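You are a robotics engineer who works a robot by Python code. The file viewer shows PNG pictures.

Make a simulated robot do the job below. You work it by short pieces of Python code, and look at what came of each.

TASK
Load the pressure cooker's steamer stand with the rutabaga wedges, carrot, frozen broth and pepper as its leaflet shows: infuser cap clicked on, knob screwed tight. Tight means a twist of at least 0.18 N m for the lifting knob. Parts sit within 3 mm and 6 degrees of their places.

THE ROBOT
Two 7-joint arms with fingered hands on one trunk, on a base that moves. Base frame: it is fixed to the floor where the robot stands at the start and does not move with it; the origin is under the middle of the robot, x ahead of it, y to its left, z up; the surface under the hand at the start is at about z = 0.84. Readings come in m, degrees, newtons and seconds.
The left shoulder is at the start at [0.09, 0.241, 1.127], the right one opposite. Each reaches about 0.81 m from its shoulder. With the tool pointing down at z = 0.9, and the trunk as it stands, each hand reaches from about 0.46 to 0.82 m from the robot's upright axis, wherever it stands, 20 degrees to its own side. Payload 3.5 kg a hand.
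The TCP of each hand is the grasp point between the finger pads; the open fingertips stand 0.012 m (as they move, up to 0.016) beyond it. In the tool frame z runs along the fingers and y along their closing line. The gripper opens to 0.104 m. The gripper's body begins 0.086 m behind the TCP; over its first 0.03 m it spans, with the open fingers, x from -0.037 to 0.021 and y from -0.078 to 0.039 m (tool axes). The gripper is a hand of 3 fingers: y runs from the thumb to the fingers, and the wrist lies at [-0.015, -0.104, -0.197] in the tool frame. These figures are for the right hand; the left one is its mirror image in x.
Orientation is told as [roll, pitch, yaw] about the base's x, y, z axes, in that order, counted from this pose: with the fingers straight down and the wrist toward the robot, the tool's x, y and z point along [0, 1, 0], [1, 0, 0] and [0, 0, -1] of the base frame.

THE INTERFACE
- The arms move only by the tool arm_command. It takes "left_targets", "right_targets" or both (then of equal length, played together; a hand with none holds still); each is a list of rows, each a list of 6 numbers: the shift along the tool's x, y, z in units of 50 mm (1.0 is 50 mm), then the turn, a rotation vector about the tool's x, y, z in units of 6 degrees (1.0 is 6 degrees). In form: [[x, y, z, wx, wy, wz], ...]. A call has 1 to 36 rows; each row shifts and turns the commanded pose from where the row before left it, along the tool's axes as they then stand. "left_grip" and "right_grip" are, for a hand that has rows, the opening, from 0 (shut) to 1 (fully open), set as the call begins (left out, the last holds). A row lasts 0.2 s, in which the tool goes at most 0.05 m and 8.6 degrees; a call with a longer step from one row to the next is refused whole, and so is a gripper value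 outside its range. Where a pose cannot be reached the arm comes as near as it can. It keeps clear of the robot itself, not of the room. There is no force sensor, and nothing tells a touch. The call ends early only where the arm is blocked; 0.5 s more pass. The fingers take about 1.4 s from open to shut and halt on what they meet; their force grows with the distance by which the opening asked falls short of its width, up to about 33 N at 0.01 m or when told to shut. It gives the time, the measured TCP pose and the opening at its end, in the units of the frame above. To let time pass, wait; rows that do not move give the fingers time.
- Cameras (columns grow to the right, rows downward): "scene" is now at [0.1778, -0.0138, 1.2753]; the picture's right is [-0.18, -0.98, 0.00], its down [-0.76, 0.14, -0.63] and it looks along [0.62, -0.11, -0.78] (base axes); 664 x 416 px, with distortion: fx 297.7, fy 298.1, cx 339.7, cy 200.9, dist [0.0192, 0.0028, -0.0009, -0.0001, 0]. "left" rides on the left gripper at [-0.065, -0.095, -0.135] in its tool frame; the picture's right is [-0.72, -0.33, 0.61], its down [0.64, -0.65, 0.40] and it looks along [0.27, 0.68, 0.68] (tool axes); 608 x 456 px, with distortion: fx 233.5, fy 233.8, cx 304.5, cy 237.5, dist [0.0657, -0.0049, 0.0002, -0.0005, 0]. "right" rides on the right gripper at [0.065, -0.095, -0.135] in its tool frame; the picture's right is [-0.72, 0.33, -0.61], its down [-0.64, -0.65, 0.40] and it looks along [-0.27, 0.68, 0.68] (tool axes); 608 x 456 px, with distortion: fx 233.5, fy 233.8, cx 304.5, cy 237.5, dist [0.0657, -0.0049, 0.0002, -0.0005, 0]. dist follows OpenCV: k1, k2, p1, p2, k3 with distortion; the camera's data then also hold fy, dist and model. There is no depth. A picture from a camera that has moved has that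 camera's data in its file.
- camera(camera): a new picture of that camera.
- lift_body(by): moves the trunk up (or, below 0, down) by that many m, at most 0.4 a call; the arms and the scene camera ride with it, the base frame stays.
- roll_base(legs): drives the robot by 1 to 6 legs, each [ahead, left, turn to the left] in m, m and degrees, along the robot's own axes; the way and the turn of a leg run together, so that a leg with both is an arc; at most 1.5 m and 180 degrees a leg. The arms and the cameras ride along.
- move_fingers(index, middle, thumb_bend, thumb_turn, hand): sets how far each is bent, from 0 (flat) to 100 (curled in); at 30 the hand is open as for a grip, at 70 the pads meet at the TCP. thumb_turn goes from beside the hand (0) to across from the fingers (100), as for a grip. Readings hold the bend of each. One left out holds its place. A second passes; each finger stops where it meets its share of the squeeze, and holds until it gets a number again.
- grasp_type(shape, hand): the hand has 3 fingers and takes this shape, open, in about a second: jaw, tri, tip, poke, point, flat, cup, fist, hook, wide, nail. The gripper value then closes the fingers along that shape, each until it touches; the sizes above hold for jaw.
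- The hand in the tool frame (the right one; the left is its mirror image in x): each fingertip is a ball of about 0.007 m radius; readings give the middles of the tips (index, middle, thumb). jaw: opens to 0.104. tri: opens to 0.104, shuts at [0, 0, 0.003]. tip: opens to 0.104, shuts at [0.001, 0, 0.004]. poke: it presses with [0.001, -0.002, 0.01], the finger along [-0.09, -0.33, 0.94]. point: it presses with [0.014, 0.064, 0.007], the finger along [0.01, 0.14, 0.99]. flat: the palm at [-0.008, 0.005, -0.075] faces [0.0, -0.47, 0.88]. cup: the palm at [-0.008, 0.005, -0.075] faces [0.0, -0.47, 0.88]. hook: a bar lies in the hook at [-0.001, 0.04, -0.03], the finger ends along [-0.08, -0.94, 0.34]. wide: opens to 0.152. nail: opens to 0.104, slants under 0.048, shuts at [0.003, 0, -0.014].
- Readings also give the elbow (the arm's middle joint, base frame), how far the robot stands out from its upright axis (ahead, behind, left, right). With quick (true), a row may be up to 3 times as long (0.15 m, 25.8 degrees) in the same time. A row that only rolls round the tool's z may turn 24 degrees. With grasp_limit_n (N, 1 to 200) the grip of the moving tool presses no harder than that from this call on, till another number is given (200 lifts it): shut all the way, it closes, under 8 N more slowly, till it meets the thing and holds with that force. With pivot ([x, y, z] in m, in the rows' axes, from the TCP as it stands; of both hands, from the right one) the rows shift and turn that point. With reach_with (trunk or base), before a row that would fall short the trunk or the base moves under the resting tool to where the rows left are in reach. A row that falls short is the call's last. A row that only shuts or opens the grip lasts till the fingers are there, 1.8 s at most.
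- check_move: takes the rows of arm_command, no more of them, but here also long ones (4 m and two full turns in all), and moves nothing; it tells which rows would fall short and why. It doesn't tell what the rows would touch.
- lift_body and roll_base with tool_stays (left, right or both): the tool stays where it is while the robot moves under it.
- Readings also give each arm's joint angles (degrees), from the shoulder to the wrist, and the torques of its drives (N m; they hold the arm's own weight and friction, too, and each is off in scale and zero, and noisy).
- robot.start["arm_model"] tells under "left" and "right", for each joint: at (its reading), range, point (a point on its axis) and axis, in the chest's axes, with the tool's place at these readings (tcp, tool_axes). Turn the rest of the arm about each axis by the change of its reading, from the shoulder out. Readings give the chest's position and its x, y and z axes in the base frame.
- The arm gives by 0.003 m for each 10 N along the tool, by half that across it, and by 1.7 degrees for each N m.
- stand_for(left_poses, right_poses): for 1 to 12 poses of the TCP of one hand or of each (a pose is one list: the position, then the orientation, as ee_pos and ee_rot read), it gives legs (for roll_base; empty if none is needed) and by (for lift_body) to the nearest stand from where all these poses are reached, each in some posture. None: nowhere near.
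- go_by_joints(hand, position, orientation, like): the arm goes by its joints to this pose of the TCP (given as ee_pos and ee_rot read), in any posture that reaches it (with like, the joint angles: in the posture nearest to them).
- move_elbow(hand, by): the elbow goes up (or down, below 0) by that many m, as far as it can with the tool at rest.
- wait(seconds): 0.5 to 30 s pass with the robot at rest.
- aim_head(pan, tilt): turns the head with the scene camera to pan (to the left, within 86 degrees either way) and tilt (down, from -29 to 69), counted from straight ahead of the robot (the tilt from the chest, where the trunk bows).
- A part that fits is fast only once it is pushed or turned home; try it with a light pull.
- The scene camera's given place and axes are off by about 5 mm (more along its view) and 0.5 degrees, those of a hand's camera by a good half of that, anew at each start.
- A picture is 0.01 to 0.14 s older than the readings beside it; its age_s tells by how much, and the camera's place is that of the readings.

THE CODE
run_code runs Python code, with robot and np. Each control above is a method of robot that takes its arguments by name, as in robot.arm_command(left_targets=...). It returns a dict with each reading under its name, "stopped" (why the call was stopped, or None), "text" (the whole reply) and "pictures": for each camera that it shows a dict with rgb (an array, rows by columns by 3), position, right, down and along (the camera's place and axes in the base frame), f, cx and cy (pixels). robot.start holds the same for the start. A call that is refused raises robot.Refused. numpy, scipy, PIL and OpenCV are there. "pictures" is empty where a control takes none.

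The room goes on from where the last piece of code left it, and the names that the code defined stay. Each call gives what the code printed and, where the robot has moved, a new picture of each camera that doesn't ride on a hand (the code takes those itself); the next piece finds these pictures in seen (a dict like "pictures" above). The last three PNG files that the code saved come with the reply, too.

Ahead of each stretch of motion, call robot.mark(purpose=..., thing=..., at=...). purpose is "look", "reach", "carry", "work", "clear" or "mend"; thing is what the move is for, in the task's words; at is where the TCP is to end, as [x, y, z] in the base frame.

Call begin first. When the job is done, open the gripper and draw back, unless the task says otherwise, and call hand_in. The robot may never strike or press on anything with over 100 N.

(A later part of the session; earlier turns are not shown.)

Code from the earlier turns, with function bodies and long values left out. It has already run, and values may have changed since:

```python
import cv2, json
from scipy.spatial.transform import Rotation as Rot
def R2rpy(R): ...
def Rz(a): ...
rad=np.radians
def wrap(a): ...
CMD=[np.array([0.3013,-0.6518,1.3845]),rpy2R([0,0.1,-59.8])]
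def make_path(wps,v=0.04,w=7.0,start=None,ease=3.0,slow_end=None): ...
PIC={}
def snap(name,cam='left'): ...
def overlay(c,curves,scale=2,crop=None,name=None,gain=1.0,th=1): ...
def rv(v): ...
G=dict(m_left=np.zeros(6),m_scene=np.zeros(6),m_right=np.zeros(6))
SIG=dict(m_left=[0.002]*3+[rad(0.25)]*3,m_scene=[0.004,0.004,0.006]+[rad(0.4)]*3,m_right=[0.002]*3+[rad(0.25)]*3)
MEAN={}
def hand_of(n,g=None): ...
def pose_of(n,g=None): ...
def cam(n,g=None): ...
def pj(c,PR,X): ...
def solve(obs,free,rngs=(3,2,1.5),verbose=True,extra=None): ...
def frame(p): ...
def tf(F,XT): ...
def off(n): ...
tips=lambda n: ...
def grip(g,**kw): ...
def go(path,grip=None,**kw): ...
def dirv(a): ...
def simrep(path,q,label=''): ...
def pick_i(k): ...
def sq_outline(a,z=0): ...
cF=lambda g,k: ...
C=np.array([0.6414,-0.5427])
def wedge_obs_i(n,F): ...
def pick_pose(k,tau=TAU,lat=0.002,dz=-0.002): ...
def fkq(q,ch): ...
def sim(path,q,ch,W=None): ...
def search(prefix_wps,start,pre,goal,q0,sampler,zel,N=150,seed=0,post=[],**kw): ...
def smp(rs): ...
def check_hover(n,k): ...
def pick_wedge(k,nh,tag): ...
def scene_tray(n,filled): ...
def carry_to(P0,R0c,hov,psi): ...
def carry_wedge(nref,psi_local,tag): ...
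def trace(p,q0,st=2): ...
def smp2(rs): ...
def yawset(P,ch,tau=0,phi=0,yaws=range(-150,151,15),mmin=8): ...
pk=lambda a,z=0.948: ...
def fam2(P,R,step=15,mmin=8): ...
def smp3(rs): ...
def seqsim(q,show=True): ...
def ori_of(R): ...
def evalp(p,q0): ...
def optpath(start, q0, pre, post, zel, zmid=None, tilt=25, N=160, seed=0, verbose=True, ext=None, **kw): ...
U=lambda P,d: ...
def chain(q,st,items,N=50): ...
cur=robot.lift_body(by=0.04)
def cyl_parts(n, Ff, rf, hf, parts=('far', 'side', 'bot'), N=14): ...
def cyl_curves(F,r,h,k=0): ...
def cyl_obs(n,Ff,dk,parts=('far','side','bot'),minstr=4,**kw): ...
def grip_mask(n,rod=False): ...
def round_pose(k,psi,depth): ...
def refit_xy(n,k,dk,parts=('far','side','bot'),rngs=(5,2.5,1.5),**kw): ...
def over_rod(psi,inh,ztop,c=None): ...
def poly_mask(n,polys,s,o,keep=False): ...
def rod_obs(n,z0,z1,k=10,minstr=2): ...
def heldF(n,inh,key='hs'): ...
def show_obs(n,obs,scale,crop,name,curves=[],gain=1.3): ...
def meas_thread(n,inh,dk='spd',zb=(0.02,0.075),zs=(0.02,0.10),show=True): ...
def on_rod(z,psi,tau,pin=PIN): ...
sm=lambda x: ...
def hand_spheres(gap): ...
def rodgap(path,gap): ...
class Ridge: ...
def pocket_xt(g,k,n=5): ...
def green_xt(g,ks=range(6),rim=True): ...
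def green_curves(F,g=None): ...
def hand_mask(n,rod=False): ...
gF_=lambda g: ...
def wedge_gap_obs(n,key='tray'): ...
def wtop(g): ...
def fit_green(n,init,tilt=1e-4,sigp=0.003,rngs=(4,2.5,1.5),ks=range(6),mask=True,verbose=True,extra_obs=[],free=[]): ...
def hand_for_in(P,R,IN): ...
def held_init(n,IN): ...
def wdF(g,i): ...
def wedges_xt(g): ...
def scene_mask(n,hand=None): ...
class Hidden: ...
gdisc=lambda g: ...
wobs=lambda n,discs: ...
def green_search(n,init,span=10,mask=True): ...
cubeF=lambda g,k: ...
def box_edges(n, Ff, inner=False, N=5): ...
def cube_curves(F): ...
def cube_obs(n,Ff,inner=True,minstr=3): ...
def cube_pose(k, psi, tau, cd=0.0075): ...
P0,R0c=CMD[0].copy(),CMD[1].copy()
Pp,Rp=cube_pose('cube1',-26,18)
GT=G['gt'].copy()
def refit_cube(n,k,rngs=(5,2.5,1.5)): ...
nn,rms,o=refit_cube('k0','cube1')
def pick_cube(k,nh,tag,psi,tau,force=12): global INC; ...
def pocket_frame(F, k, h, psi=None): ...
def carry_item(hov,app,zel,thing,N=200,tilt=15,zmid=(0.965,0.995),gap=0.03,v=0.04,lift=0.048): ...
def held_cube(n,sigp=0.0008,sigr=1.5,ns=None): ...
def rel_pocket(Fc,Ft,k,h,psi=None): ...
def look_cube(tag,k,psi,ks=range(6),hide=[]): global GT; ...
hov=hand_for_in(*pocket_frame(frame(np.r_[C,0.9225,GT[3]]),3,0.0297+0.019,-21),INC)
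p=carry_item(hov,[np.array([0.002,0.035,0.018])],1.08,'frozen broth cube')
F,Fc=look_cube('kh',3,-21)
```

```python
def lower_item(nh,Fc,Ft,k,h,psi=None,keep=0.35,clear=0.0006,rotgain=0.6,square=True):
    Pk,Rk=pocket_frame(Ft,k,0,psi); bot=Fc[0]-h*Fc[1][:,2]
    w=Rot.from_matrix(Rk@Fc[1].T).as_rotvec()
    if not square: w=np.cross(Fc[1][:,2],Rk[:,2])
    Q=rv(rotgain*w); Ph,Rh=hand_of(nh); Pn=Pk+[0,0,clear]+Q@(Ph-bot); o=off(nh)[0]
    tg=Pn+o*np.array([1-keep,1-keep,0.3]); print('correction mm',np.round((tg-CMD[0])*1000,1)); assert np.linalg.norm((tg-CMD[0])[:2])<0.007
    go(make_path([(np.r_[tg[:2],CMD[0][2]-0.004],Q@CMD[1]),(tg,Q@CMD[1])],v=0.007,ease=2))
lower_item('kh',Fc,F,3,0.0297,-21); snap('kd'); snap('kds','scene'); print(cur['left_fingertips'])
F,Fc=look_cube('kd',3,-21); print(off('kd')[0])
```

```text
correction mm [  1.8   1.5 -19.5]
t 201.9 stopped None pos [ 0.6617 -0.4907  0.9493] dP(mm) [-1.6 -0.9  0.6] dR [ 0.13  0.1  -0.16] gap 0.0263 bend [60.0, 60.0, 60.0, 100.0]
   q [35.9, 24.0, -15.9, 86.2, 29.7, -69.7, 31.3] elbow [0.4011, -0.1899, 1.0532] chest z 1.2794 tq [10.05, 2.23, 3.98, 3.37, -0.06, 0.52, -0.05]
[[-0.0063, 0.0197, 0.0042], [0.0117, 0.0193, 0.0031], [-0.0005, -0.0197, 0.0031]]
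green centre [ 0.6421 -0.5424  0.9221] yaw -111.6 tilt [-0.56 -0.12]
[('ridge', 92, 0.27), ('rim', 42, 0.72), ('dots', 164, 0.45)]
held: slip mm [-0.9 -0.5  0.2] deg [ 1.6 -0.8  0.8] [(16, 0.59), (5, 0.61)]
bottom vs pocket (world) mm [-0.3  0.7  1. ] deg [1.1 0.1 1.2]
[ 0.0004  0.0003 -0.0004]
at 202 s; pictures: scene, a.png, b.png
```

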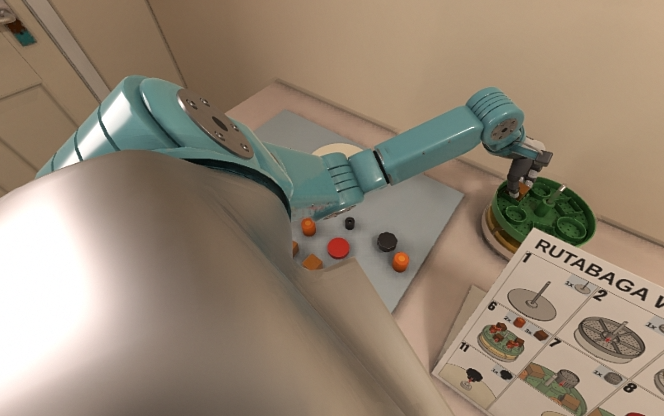

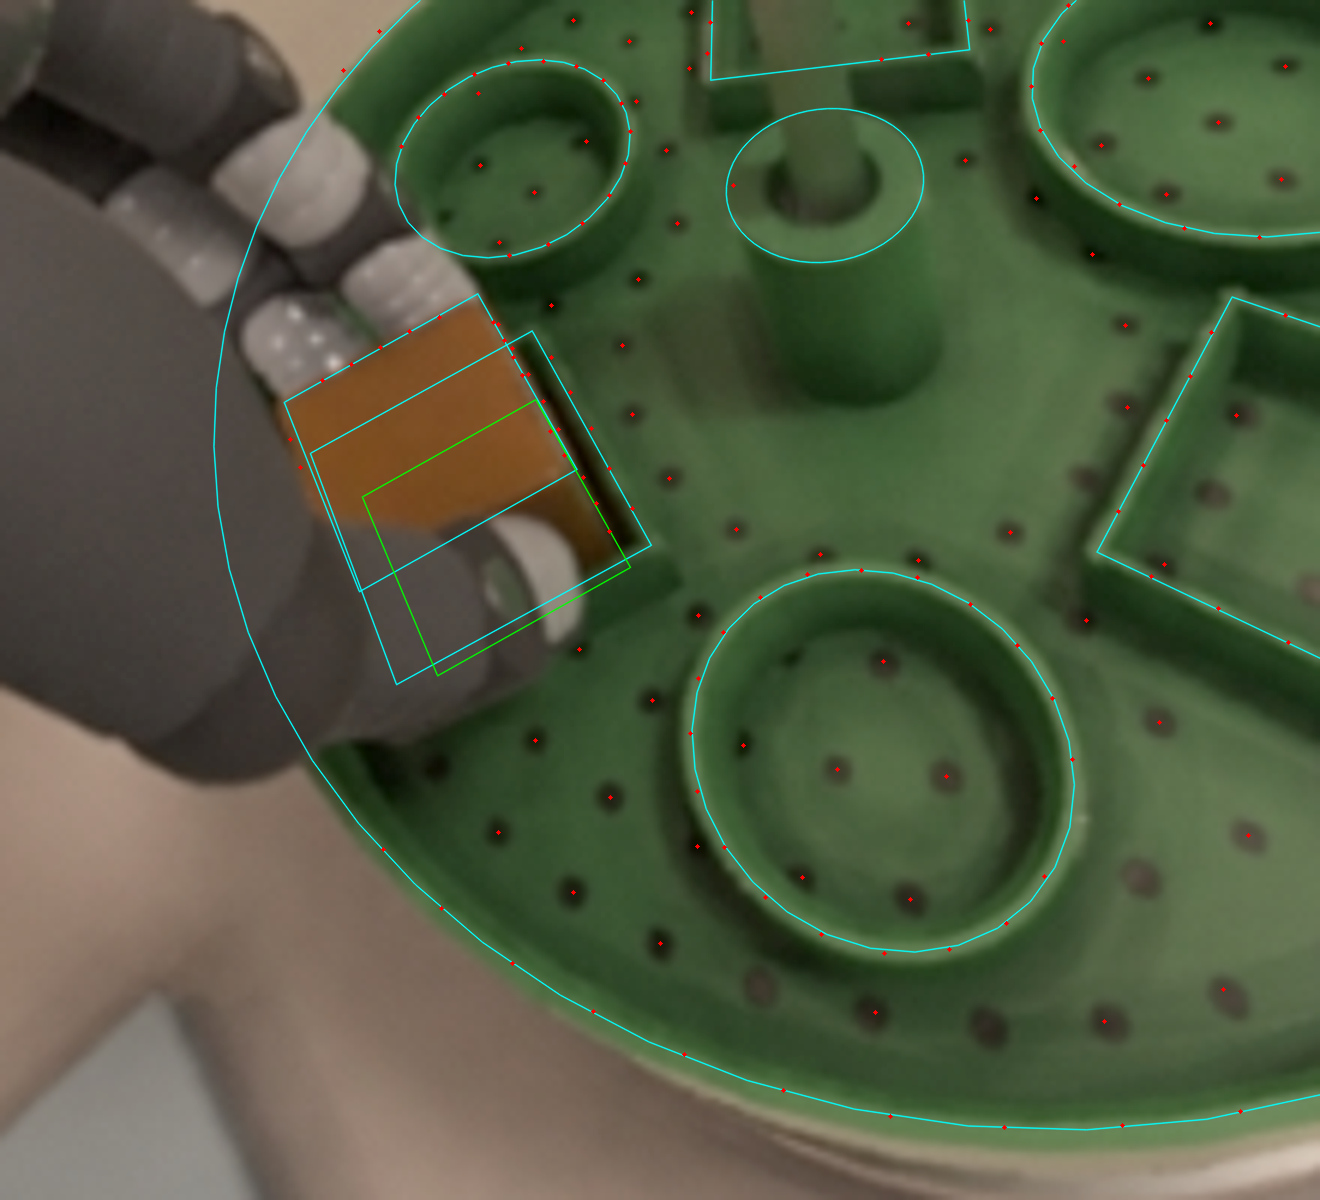

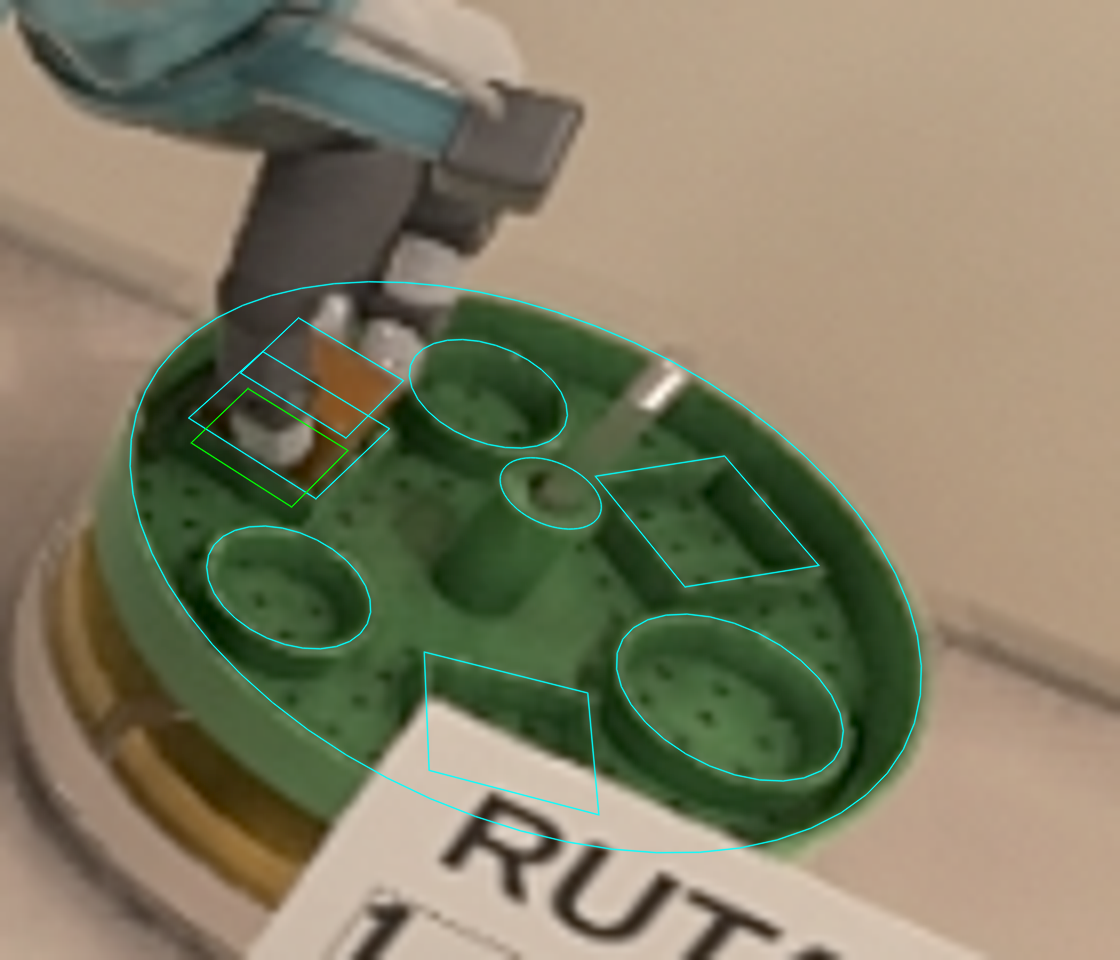

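```python
def obstacles_gap(P,R,gap,boxes=[],cyls=[]):
    S=hand_spheres(gap); X=P+S[:,:3]@R.T; out=[]
    for Fb in boxes:
        Y=(X-Fb[0])@Fb[1]; d=np.linalg.norm(np.c_[np.maximum(0,abs(Y[:,:2])-0.015),np.maximum(0,Y[:,2])],axis=1)-S[:,3]; out.append(d.min())
    for c,r in cyls:
        d=np.hypot(np.maximum(0,np.linalg.norm(X[:,:2]-c[:2],axis=1)-r),np.maximum(0,X[:,2]-c[2]))-S[:,3]; out.append(d.min())
    return np.round(np.array(out)*1000,1)
G['cube2'][2]=rad(-2.5); cy=[(G['car1'],0.015),(G['cap'],0.0235)]
print('cube2 first',obstacles_gap(*cube_pose('cube2',-92,0),0.042,[cubeF(G,'cube3')],cy))
print('cube3 first',obstacles_gap(*cube_pose('cube3',-101,22),0.042,[cubeF(G,'cube2')],cy))
def leave_to(H,Pp,zel,up=0.026,out=None,N=250,zmid=(0.985,0.955),tilt=25,gap=0.042):
    P0,R0c=CMD[0].copy(),CMD[1].copy(); pre=[(P0+[0,0,up],R0c)]+[(P0+o,R0c) for o in (out or [])]
    p,qe=optpath((P0,R0c),cur['left_joint angles'],pre,[H],zel,zmid=zmid,N=N,ext=[(Pp,H[1])],v=0.04,tilt=tilt)
    g_=rodgap(p,gap); print('rod gap',g_[:10],'z',np.round([a[0][2] for a in p],3)); simrep(p,cur['left_joint angles'],'reach'); assert qe[1]<70 and g_.min()>5
    return p
Pp,Rp=cube_pose('cube3',-101,22); H=(Pp+[0.006,0,0.04],Rp)
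p=leave_to(H,Pp,1.07,out=[np.array([0.003,0.035,0.04])])
```

```text
cube2 first [ 1.4 36.7 40.7]
cube3 first [ 7.4 41.1 30.8]
cost 20.5 rows 18 [ -32.   38.   32.  122.   90. -100.  -56.] m14 step 10 leaf 0.184 Ez 1.070 [ 2  2  2 12 -7  0  3  2 13 -3]
rod gap [ 46  46  69  96 108 114 125 144 175 208] z [0.955 0.975 0.988 0.988 0.988 0.987 0.986 0.985 0.981 0.974 0.966 0.957 0.949 0.94  0.932 0.924 0.92  0.918]
reach 18 rows end [ -32.   38.   32.  122.   90. -100.  -56.] margin 14 (j6) err 0.000 arm-leaflet 0.184 hand-leaflet 0.144 elbow zmin 1.06 elbow r 0.41 min|j6| 70
at 202 s; pictures: none, as the robot has not moved
```

```python
def release_and_go(p,thing,nextthing,Pp,opening,tag):
    robot.mark(purpose='clear',thing=thing,at=list(map(float,CMD[0]+[0,0,0.03])))
    grip(opening,grasp_limit_n=200); snap(tag+'r')
    robot.mark(purpose='reach',thing=nextthing,at=list(map(float,Pp)))
    go(p)
release_and_go(p,'frozen broth cube','frozen broth cube',Pp,0.41,'k'); snap('l0'); snap('l0s','scene'); grip_mask('l0')
nn,rms,o=refit_cube('l0','cube3')
show_obs('l0',o,6,(250,210,450,420),'a.png',cube_curves(cubeF(G,'cube3'))+cube_curves(cubeF(G,'cube2'))+tips('l0'))
overlay(cam('l0s'),green_curves(frame(GT))+cube_curves(pocket_frame(frame(GT),3,0.0297)),8,(480,150,610,270),'b.png',gain=1.3)
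overlay(cam('kr'),tips('kr'),7,(250,220,400,360),'c.png',gain=1.3)
```

```text
t 203.0 stopped None pos [ 0.6617 -0.4903  0.9488] dP(mm) [-1.6 -0.5  0.1] dR [ 0.13  0.1  -0.16] gap 0.0405 bend [54.0, 54.0, 55.0, 100.0]
   q [35.8, 24.0, -15.9, 86.2, 29.7, -69.8, 31.3] elbow [0.4011, -0.1899, 1.0532] chest z 1.2794 tq [11.2, 2.62, 4.39, 4.46, 0.1, 0.7, 0.07]
t 207.1 stopped None pos [ 0.3497 -0.1765  0.9184] dP(mm) [ 0.   1.7 -0.1] dR [0.22 0.06 0.15] gap 0.0406 bend [54.0, 54.0, 55.0, 100.0]
   q [-33.4, 40.2, 31.2, 121.5, 91.6, -97.4, -56.0] elbow [0.212, 0.0443, 1.0884] chest z 1.2795 tq [-0.68, 5.85, 4.56, 2.63, 0.72, -0.06, 0.06]
cube3 shift mm [-0.7 -0. ] deg -0.9 n 17 rms 0.28
at 207 s; pictures: scene, a.png, b.png, c.png
```

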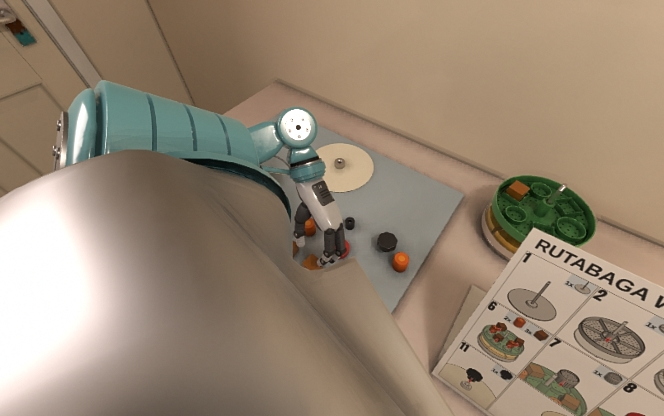

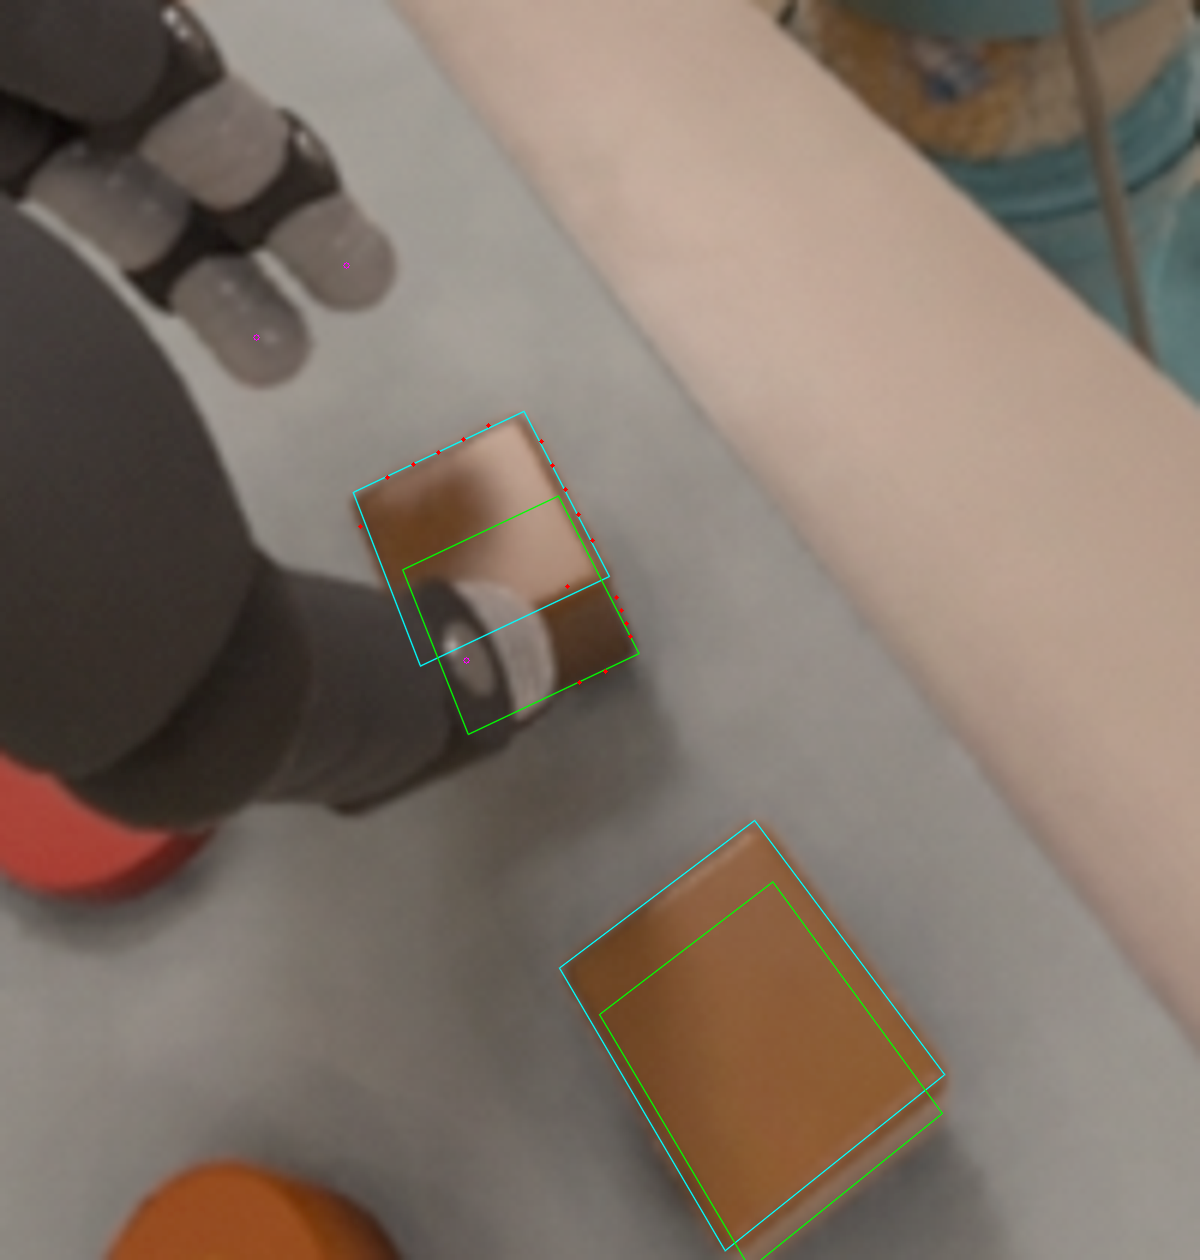

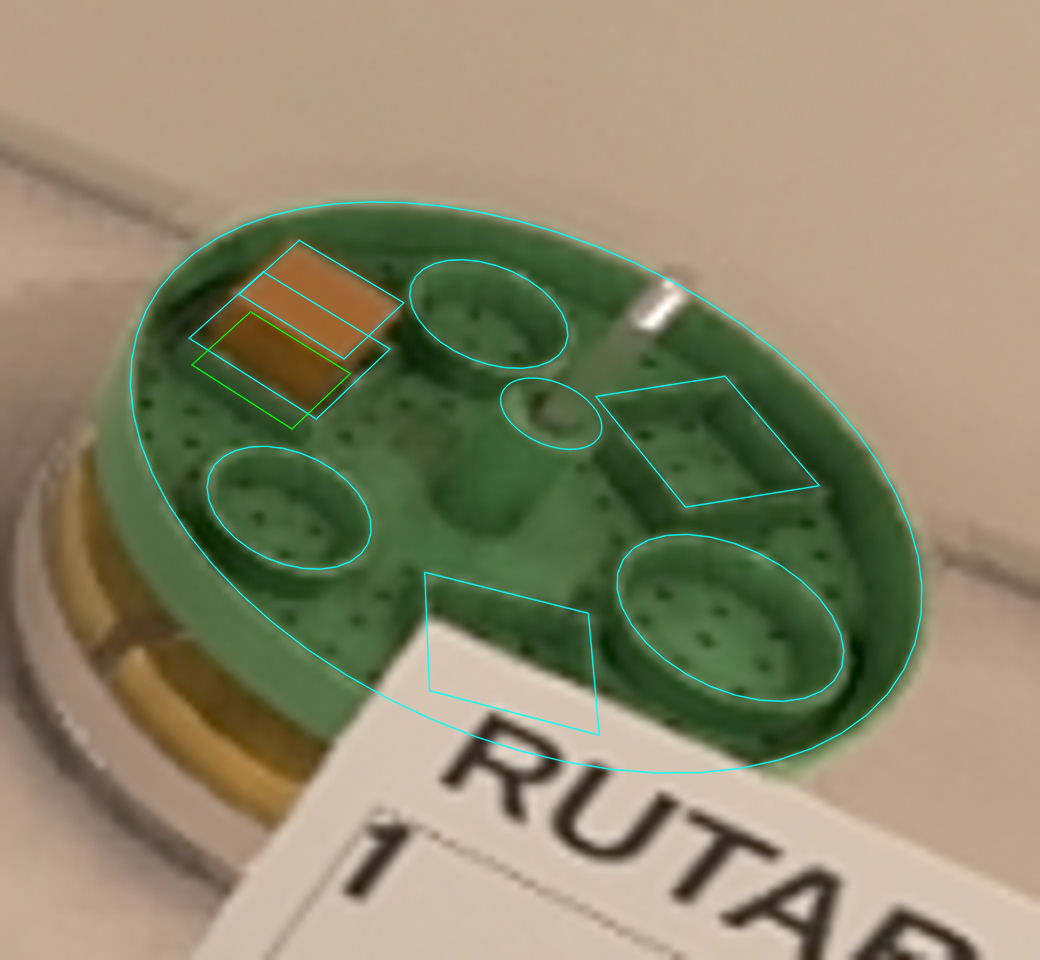

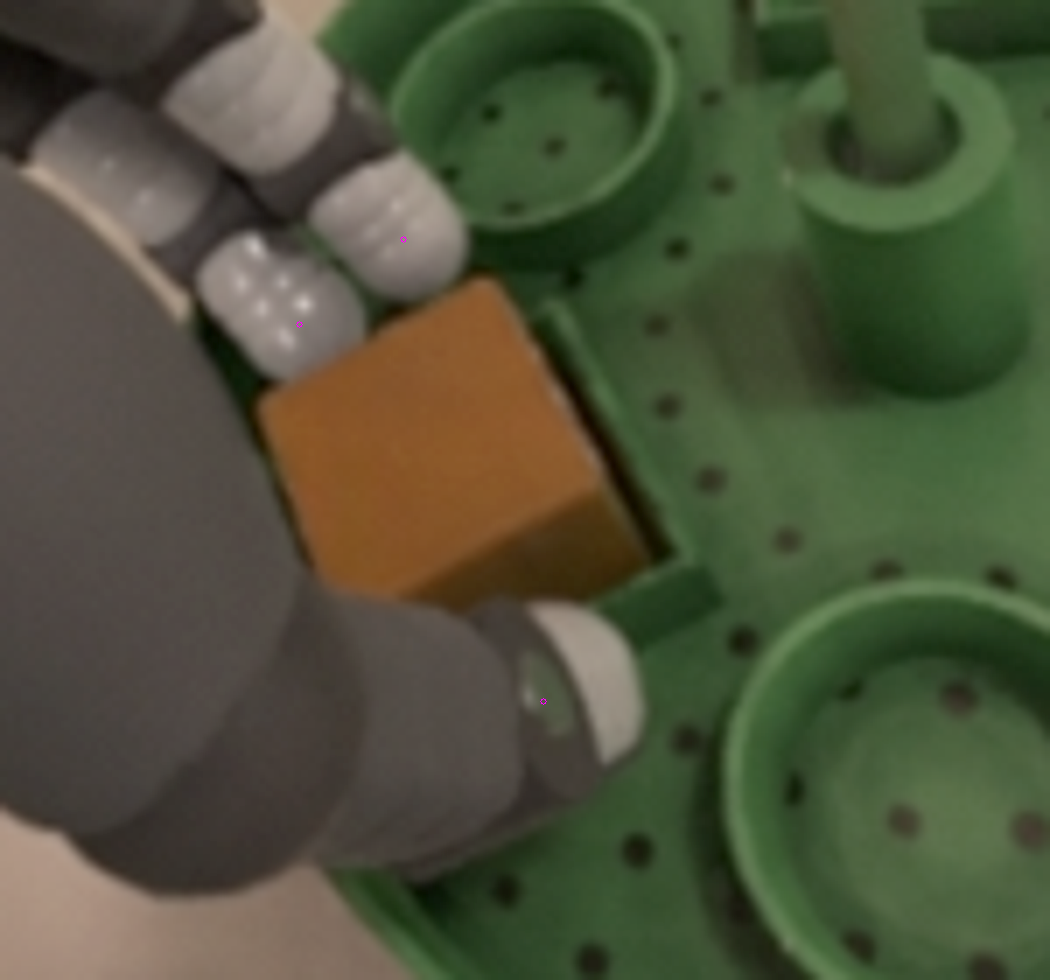

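```python
pick_cube('cube3','l0','l',-101,22)
hov=hand_for_in(*pocket_frame(frame(np.r_[C,0.922,GT[3]]),1,0.0297+0.019,-51),INC); hov=(hov[0]+[0.0008,0,0],hov[1]); print(hov[0],R2rpy(hov[1]))
p=carry_item(hov,[np.array([0.022,0.075,0.034]),np.array([0.016,0.025,0.02])],1.14,'frozen broth cube',zmid=(0.965,1.0))
print(rodgap([(hov[0]-[0,0,0.019],hov[1])],0.042))
go(p); snap('lh'); snap('lhs','scene'); print(cur['left_fingertips'])
HID=[(pocket_frame(frame(GT),3,0.0297),0.016,0.03)]
F,Fc=look_cube('lh',1,-51,hide=HID); print(off('lh')[0])
```

```text
t 208.6 stopped None pos [ 0.3428 -0.1782  0.8785] dP(mm) [-0.2  0.4  0.2] dR [0.26 0.25 0.1 ] gap 0.0406 bend [54.0, 54.0, 55.0, 100.0]
   q [-32.9, 38.3, 25.3, 117.0, 86.8, -94.1, -61.6] elbow [0.2067, 0.0345, 1.0792] chest z 1.2795 tq [0.2, 6.35, 4.16, 2.35, 0.63, 0.01, -0.1]
cube3 shift mm [0.8 0.1] deg 0.7 n 15 rms 0.37
grasp offset mm [1.6 0.5 0.1]
t 209.9 stopped None pos [ 0.343  -0.1782  0.8785] dP(mm) [-0.   0.4  0.2] dR [0.26 0.25 0.1 ] gap 0.0275 bend [61.0, 61.0, 59.0, 100.0]
   q [-32.9, 38.3, 25.3, 117.0, 86.8, -94.1, -61.6] elbow [0.2067, 0.0345, 1.0792] chest z 1.2795 tq [-0.53, 5.29, 4.19, 2.88, 0.76, -0.09, 0.03]
[[-0.0069, 0.0185, 0.0031], [0.0105, 0.0201, 0.0042], [-0.0002, -0.0207, 0.003]]
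cube3 shift mm [-0.2 -0.2] deg 0.7 n 15 rms 0.36
in hand [-0.0003 -0.0006 -0.0035] yaw in hand 1.3
[ 0.6764 -0.5876  0.9673] [-22.2985   0.149  -52.9218]
cost 24.2 rows 19 [ 64.  13. -23.  39.  57. -64. -15.] m16 step 11 leaf 0.162 Ez 1.148 [ 0  0  2 -1  0  0  0  0 -1  0]
rod gap [94 62 46 50 54 33 19 13 12] z [0.885 0.905 0.935 0.947 0.953 0.958 0.964 0.974 0.985 0.995 1.    1.    1.001 1.001 1.001 0.996 0.983 0.971 0.967]
carry 19 rows end [ 64.  13. -23.  39.  57. -64. -15.] margin 16 (j6) err 0.000 arm-leaflet 0.161 hand-leaflet 0.156 elbow zmin 1.08 elbow r 0.42 min|j6| 64
[6]
t 214.1 stopped None pos [ 0.6745 -0.5883  0.9646] dP(mm) [-1.9 -0.7 -2.7] dR [ 0.24 -0.07 -0.18] gap 0.0271 bend [61.0, 61.0, 59.0, 100.0]
   q [63.7, 13.0, -23.3, 38.3, 57.0, -64.1, -14.8] elbow [0.4504, -0.2949, 1.1486] chest z 1.279 tq [14.26, 1.22, 3.1, 4.49, 0.52, 0.37, 0.06]
[[-0.0058, 0.0195, 0.0044], [0.0107, 0.0191, 0.004], [-0.0002, -0.0207, 0.003]]
green centre [ 0.6414 -0.5429  0.9218] yaw -112.0 tilt [-0.61 -0.5 ]
[('ridge', 63, 0.49), ('rim', 19, 0.88), ('dots', 110, 0.47)]
held: slip mm [-0.4  0.3  0. ] deg [ 0.  -0.1 -0.2] [(15, 0.39)]
bottom vs pocket (world) mm [-0.9  0.1 16.5] deg [ 0.2  0.9 -0. ]
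[0.0016 0.0007 0.002 ]
at 214 s; pictures: scene, a.png, b.png
```

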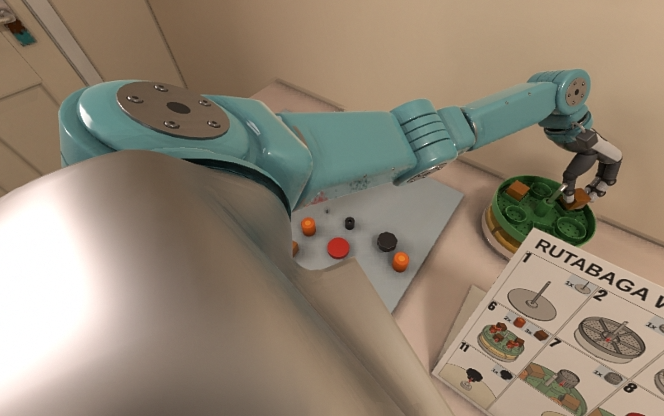

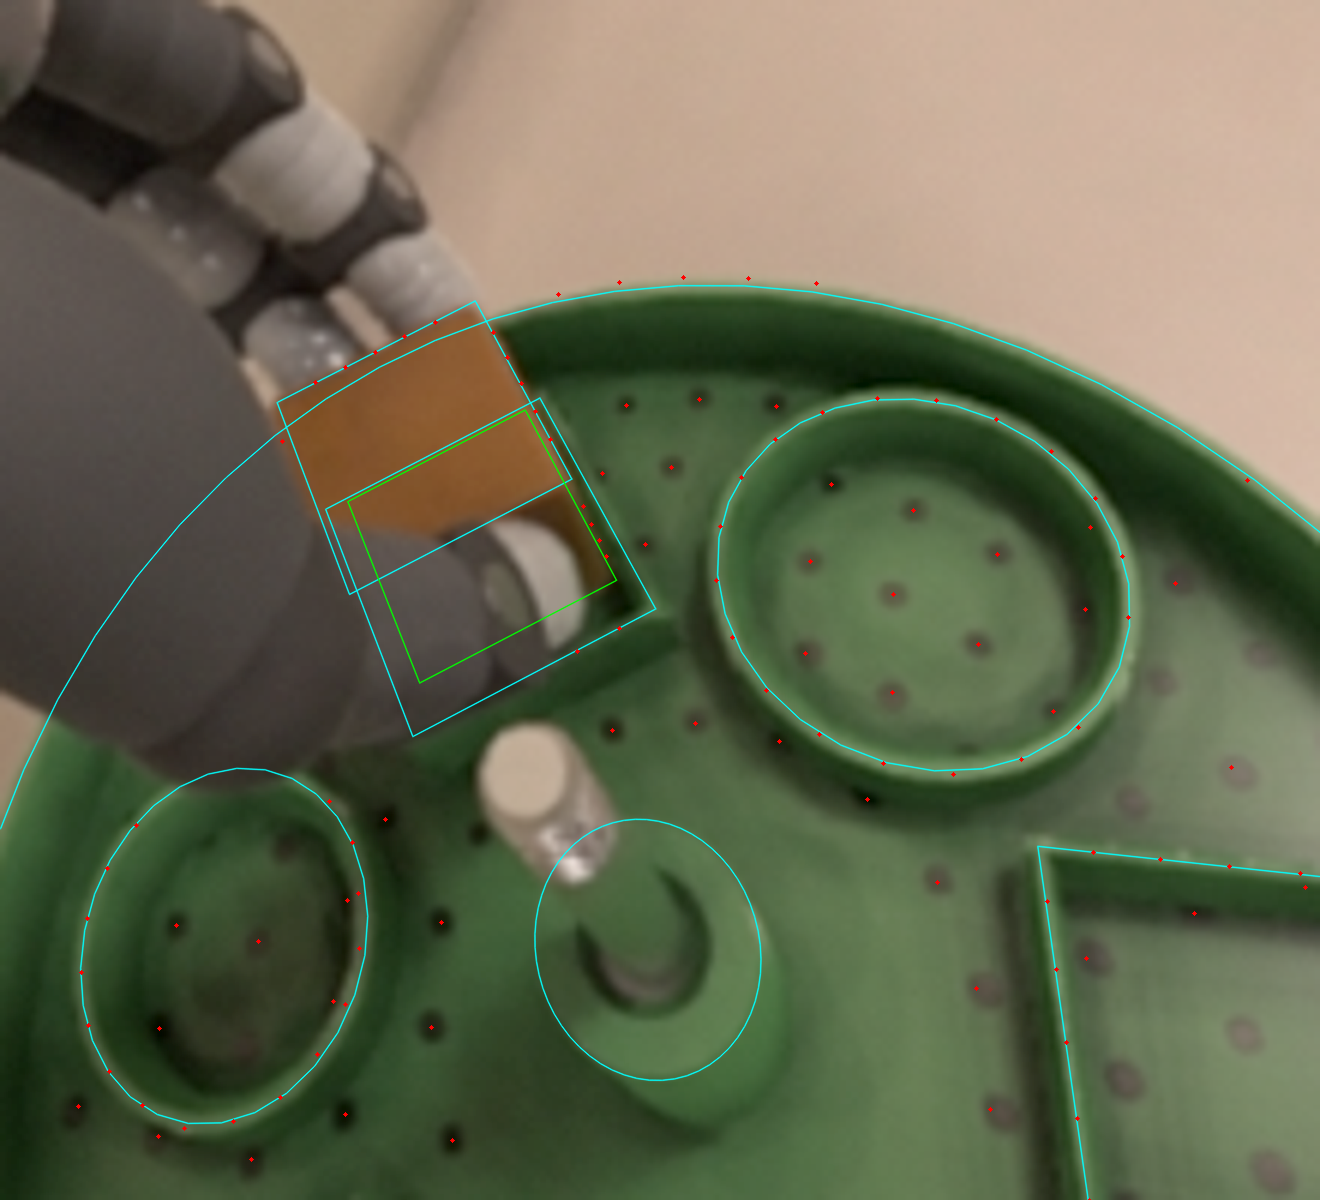

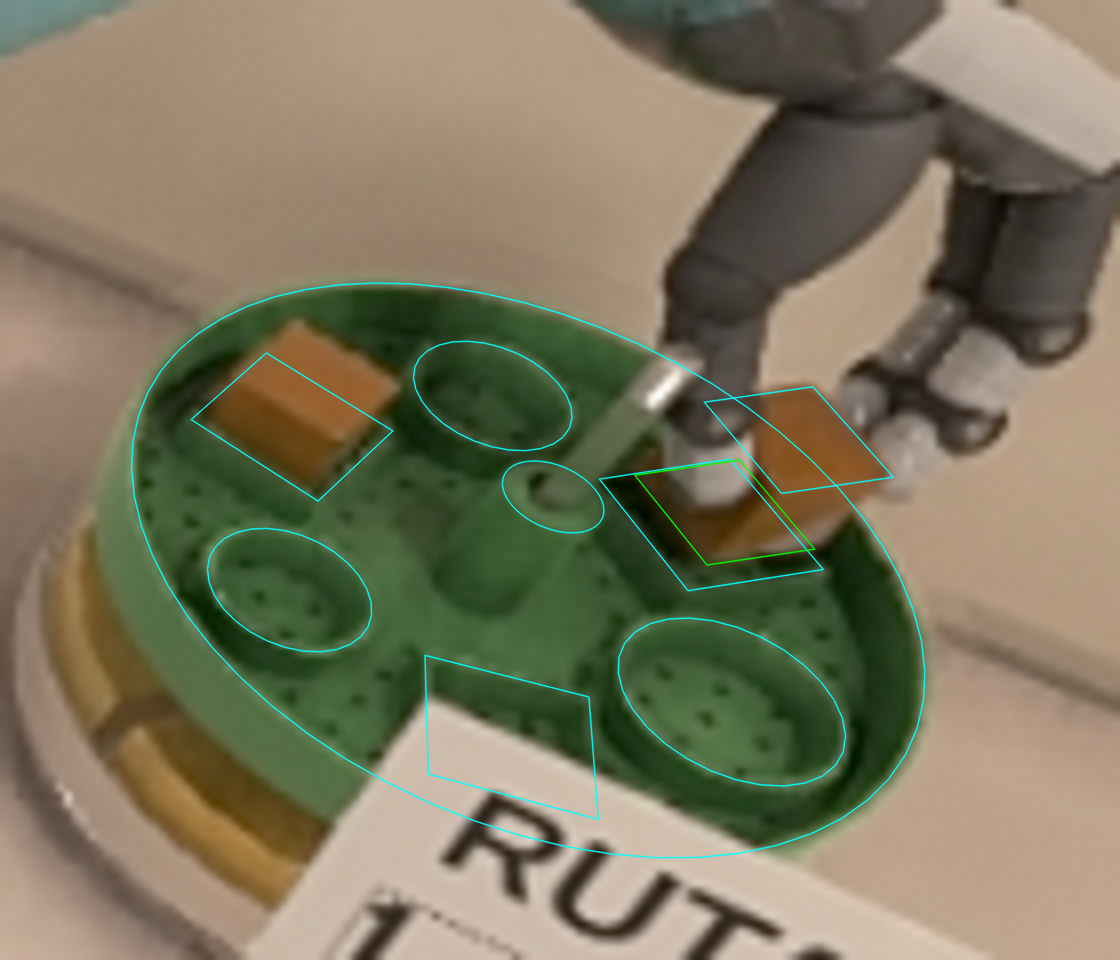

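```python
lower_item('lh',Fc,F,1,0.0297,-51); snap('ld'); snap('lds','scene'); print(cur['left_fingertips'])
F,Fc=look_cube('ld',1,-51,hide=HID); print(off('ld')[0])
hub=(np.r_[C,0.958],0.011)
for g_ in (0.027,0.036,0.041): print(g_,obstacles_gap(*hand_of('ld'),g_,[],[hub]),rodgap([hand_of('ld')],g_))
```

```text
correction mm [  0.2  -0.1 -17.3]
t 215.4 stopped None pos [ 0.6744 -0.5881  0.9509] dP(mm) [-2.2 -0.3  0.8] dR [ 0.28 -0.08 -0.19] gap 0.0261 bend [61.0, 61.0, 59.0, 100.0]
   q [63.1, 12.3, -22.7, 35.5, 57.6, -61.8, -17.7] elbow [0.4487, -0.2953, 1.1483] chest z 1.279 tq [13.88, 0.36, 2.99, 4.3, 0.55, 0.35, 0.03]
[[-0.0058, 0.0195, 0.0044], [0.0107, 0.0191, 0.004], [-0.0019, -0.0212, 0.0036]]
green centre [ 0.6419 -0.5427  0.9228] yaw -112.8 tilt [-0.09  0.08]
[('ridge', 60, 0.52), ('rim', 22, 1.06), ('dots', 100, 0.5)]
held: slip mm [-0.6  0.3  0.3] deg [ 0.2 -0.5  0.4] [(12, 0.61)]
bottom vs pocket (world) mm [-0.3  0.5  1.6] deg [ 0.7 -0.4  1.4]
[ 0.0014  0.0003 -0.0003]
0.027 [7.4] [13]
0.036 [3.4] [9]
0.041 [1.3] [6]
at 215 s; pictures: scene, a.png, b.png
```

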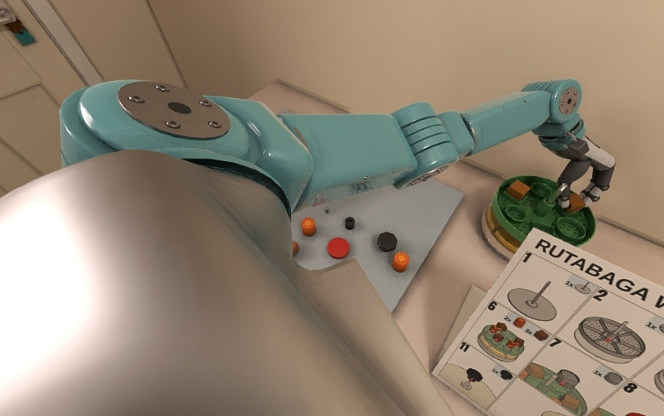

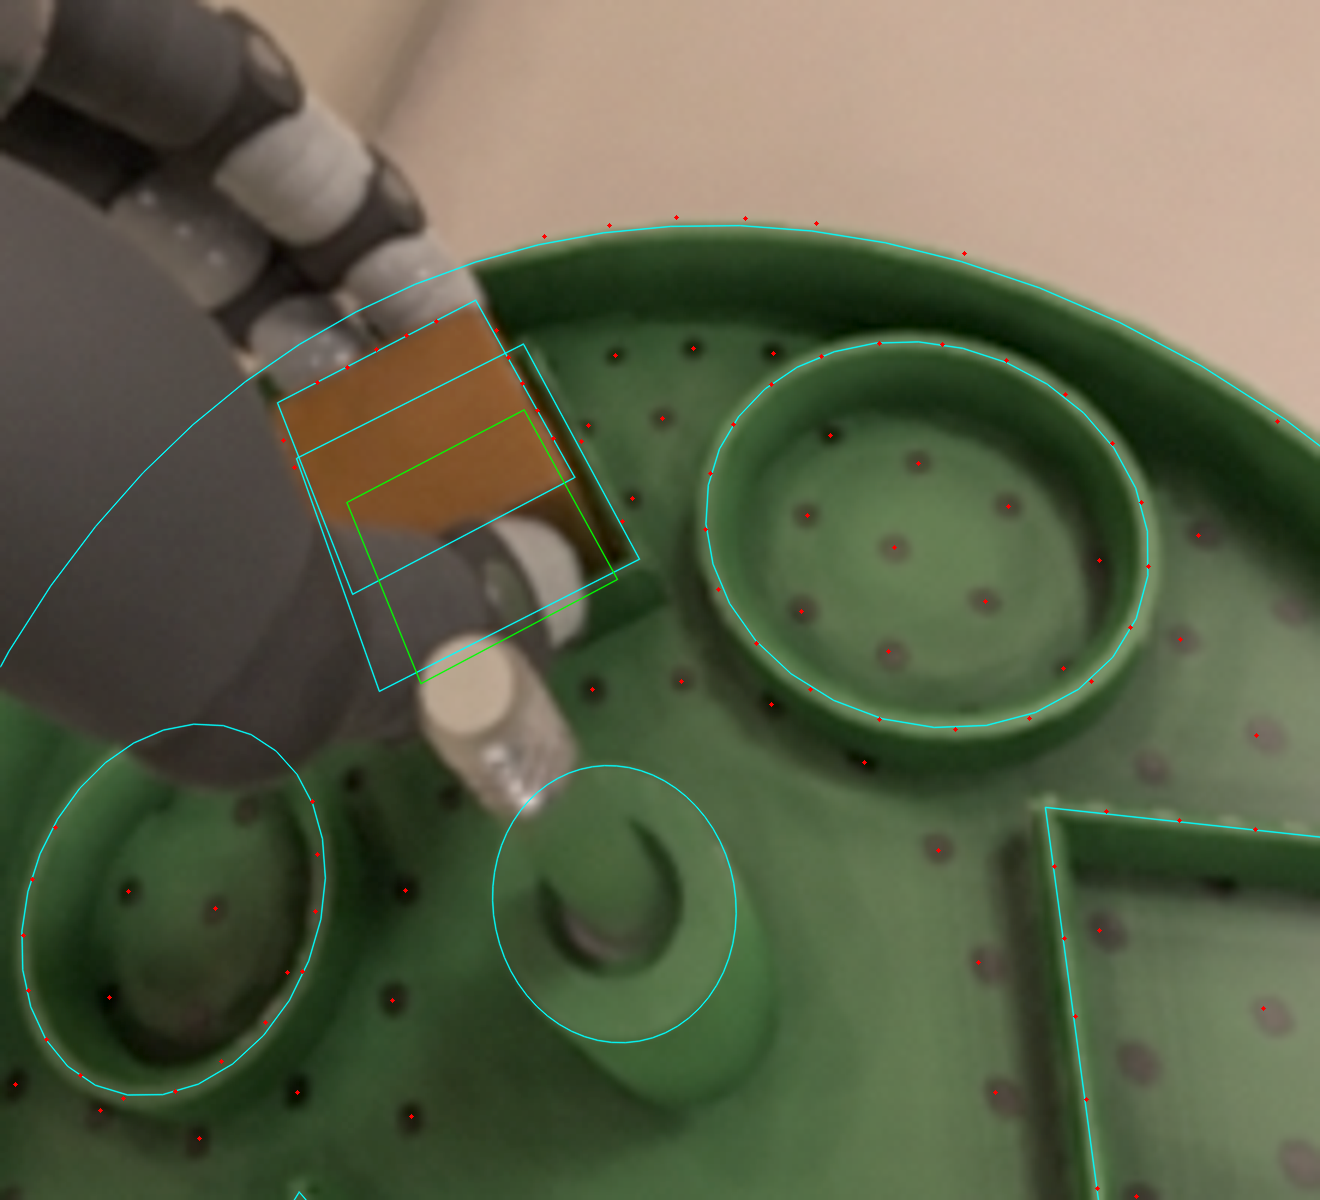

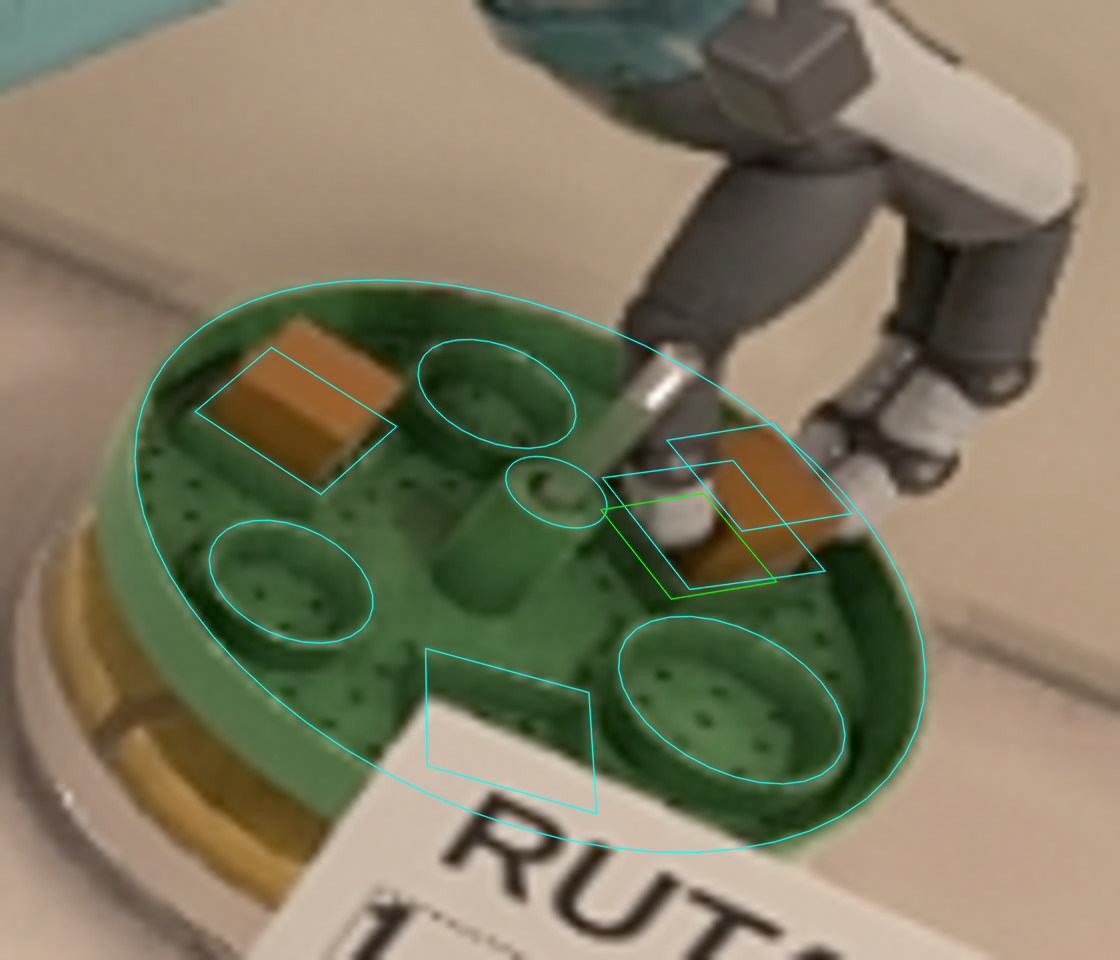

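```python
G['cube2'][:2]+=[-0.0006,0.0003]
Pp,Rp=cube_pose('cube2',-92,0); H=(Pp+[0.004,0,0.04],Rp)
p=leave_to(H,Pp,1.07,up=0.022,out=[np.array([0.022,0.025,0.04]),np.array([0.02,0.09,0.045])],gap=0.036,N=300)
```

```text
cost 27.9 rows 20 [-46.  20.  54. 129.  86. -92. -78.] m15 step 11 leaf 0.160 Ez 1.080 [ 0  4 -6 15  1  0  6 -9 12  3]
rod gap [ 10  10  26  41  58  69  77  94 121 154] z [0.957 0.976 0.989 0.994 0.995 0.994 0.992 0.99  0.988 0.985 0.981 0.976 0.97  0.963 0.955 0.946 0.936 0.926 0.92  0.918]
reach 20 rows end [-46.  20.  54. 129.  86. -92. -78.] margin 15 (j4) err 0.000 arm-leaflet 0.160 hand-leaflet 0.193 elbow zmin 1.08 elbow r 0.40 min|j6| 62
at 215 s; pictures: none, as the robot has not moved
```

```python
release_and_go(p,'frozen broth cube','frozen broth cube',Pp,0.355,'l'); snap('m0'); snap('m0s','scene'); grip_mask('m0')
nn,rms,o=refit_cube('m0','cube2')
show_obs('m0',o,6,(250,210,450,420),'a.png',cube_curves(cubeF(G,'cube2'))+tips('m0'))
def scene_green(ns,filled=[],ks=(0,2,4),show='b.png'):
    global GT
    scene_mask(ns); m=PIC[ns]['mask']; F=frame(GT)
    for k,a,h in filled:
        Fi=pocket_frame(F,k,h); X=np.vstack([sq_outline(a,0.001),sq_outline(a,-h+0.012)])@Fi[1].T+Fi[0]; cv2.fillConvexPoly(m,cv2.convexHull(np.round(pj(PIC[ns],pose_of(ns),X)).astype(np.int32)),0)
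    G['gt']=GT.copy(); MEAN['gt']=np.r_[C,0.9222,GT[3],0,0]; SIG['gt']=[0.0006,0.0006,0.0005,1,0.02,0.02]
    o=[Ridge(ns,lambda g:tf(gF_(g),green_xt(g,ks,rim=False)),minstr=1.5,w=1.1,sig=0.5),Ridge(ns,lambda g:tf(gF_(g),green_xt(g,[])),minstr=1.5,w=1.1,sig=0.9)]
    solve(o,['gt','d_'+ns],rngs=(2.5,1.5,1.2),verbose=False); GT=G['gt'].copy(); F=frame(GT); print('green yaw %.1f'%np.degrees(GT[3]),'tilt',np.degrees(GT[4:]).round(1),GT[:3])
    cv=green_curves(F)
    for k,a,h in filled: cv+=(cube_curves(pocket_frame(F,k,h)) if k%2 else cyl_curves(pocket_frame(F,k,h),a,h))[:1]
    if show: overlay(cam(ns),cv,8,(480,150,610,270),show,gain=1.3)
FILL=[(3,0.015,0.0297),(1,0.015,0.0297)]; scene_green('m0s',FILL)
overlay(cam('lr'),tips('lr'),7,(250,220,400,360),'c.png',gain=1.3)
```

```text
t 216.6 stopped None pos [ 0.6744 -0.5879  0.9507] dP(mm) [-2.2 -0.1  0.6] dR [ 0.28 -0.08 -0.19] gap 0.0358 bend [56.0, 56.0, 56.0, 100.0]
   q [63.1, 12.3, -22.7, 35.6, 57.6, -61.8, -17.6] elbow [0.4487, -0.2953, 1.1483] chest z 1.279 tq [14.93, 0.6, 2.45, 4.15, 0.56, 0.36, 0.0]
t 221.1 stopped None pos [ 0.3524 -0.1131  0.9176] dP(mm) [-2.1  0.5 -0.6] dR [-0.01 -0.2  -0.1 ] gap 0.037 bend [56.0, 56.0, 55.0, 100.0]
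   q [-46.5, 20.0, 54.0, 128.8, 86.3, -92.0, -78.2] elbow [0.0937, 0.0209, 1.0898] chest z 1.2794 tq [-4.27, 3.59, 4.32, 2.81, 0.57, 0.16, 0.01]
cube2 shift mm [0.3 0.1] deg 0.5 n 23 rms 0.36
green yaw -112.3 tilt [-0.2 -0.2] [ 0.6413 -0.5427  0.9223]
at 221 s; pictures: scene, a.png, b.png, c.png
```

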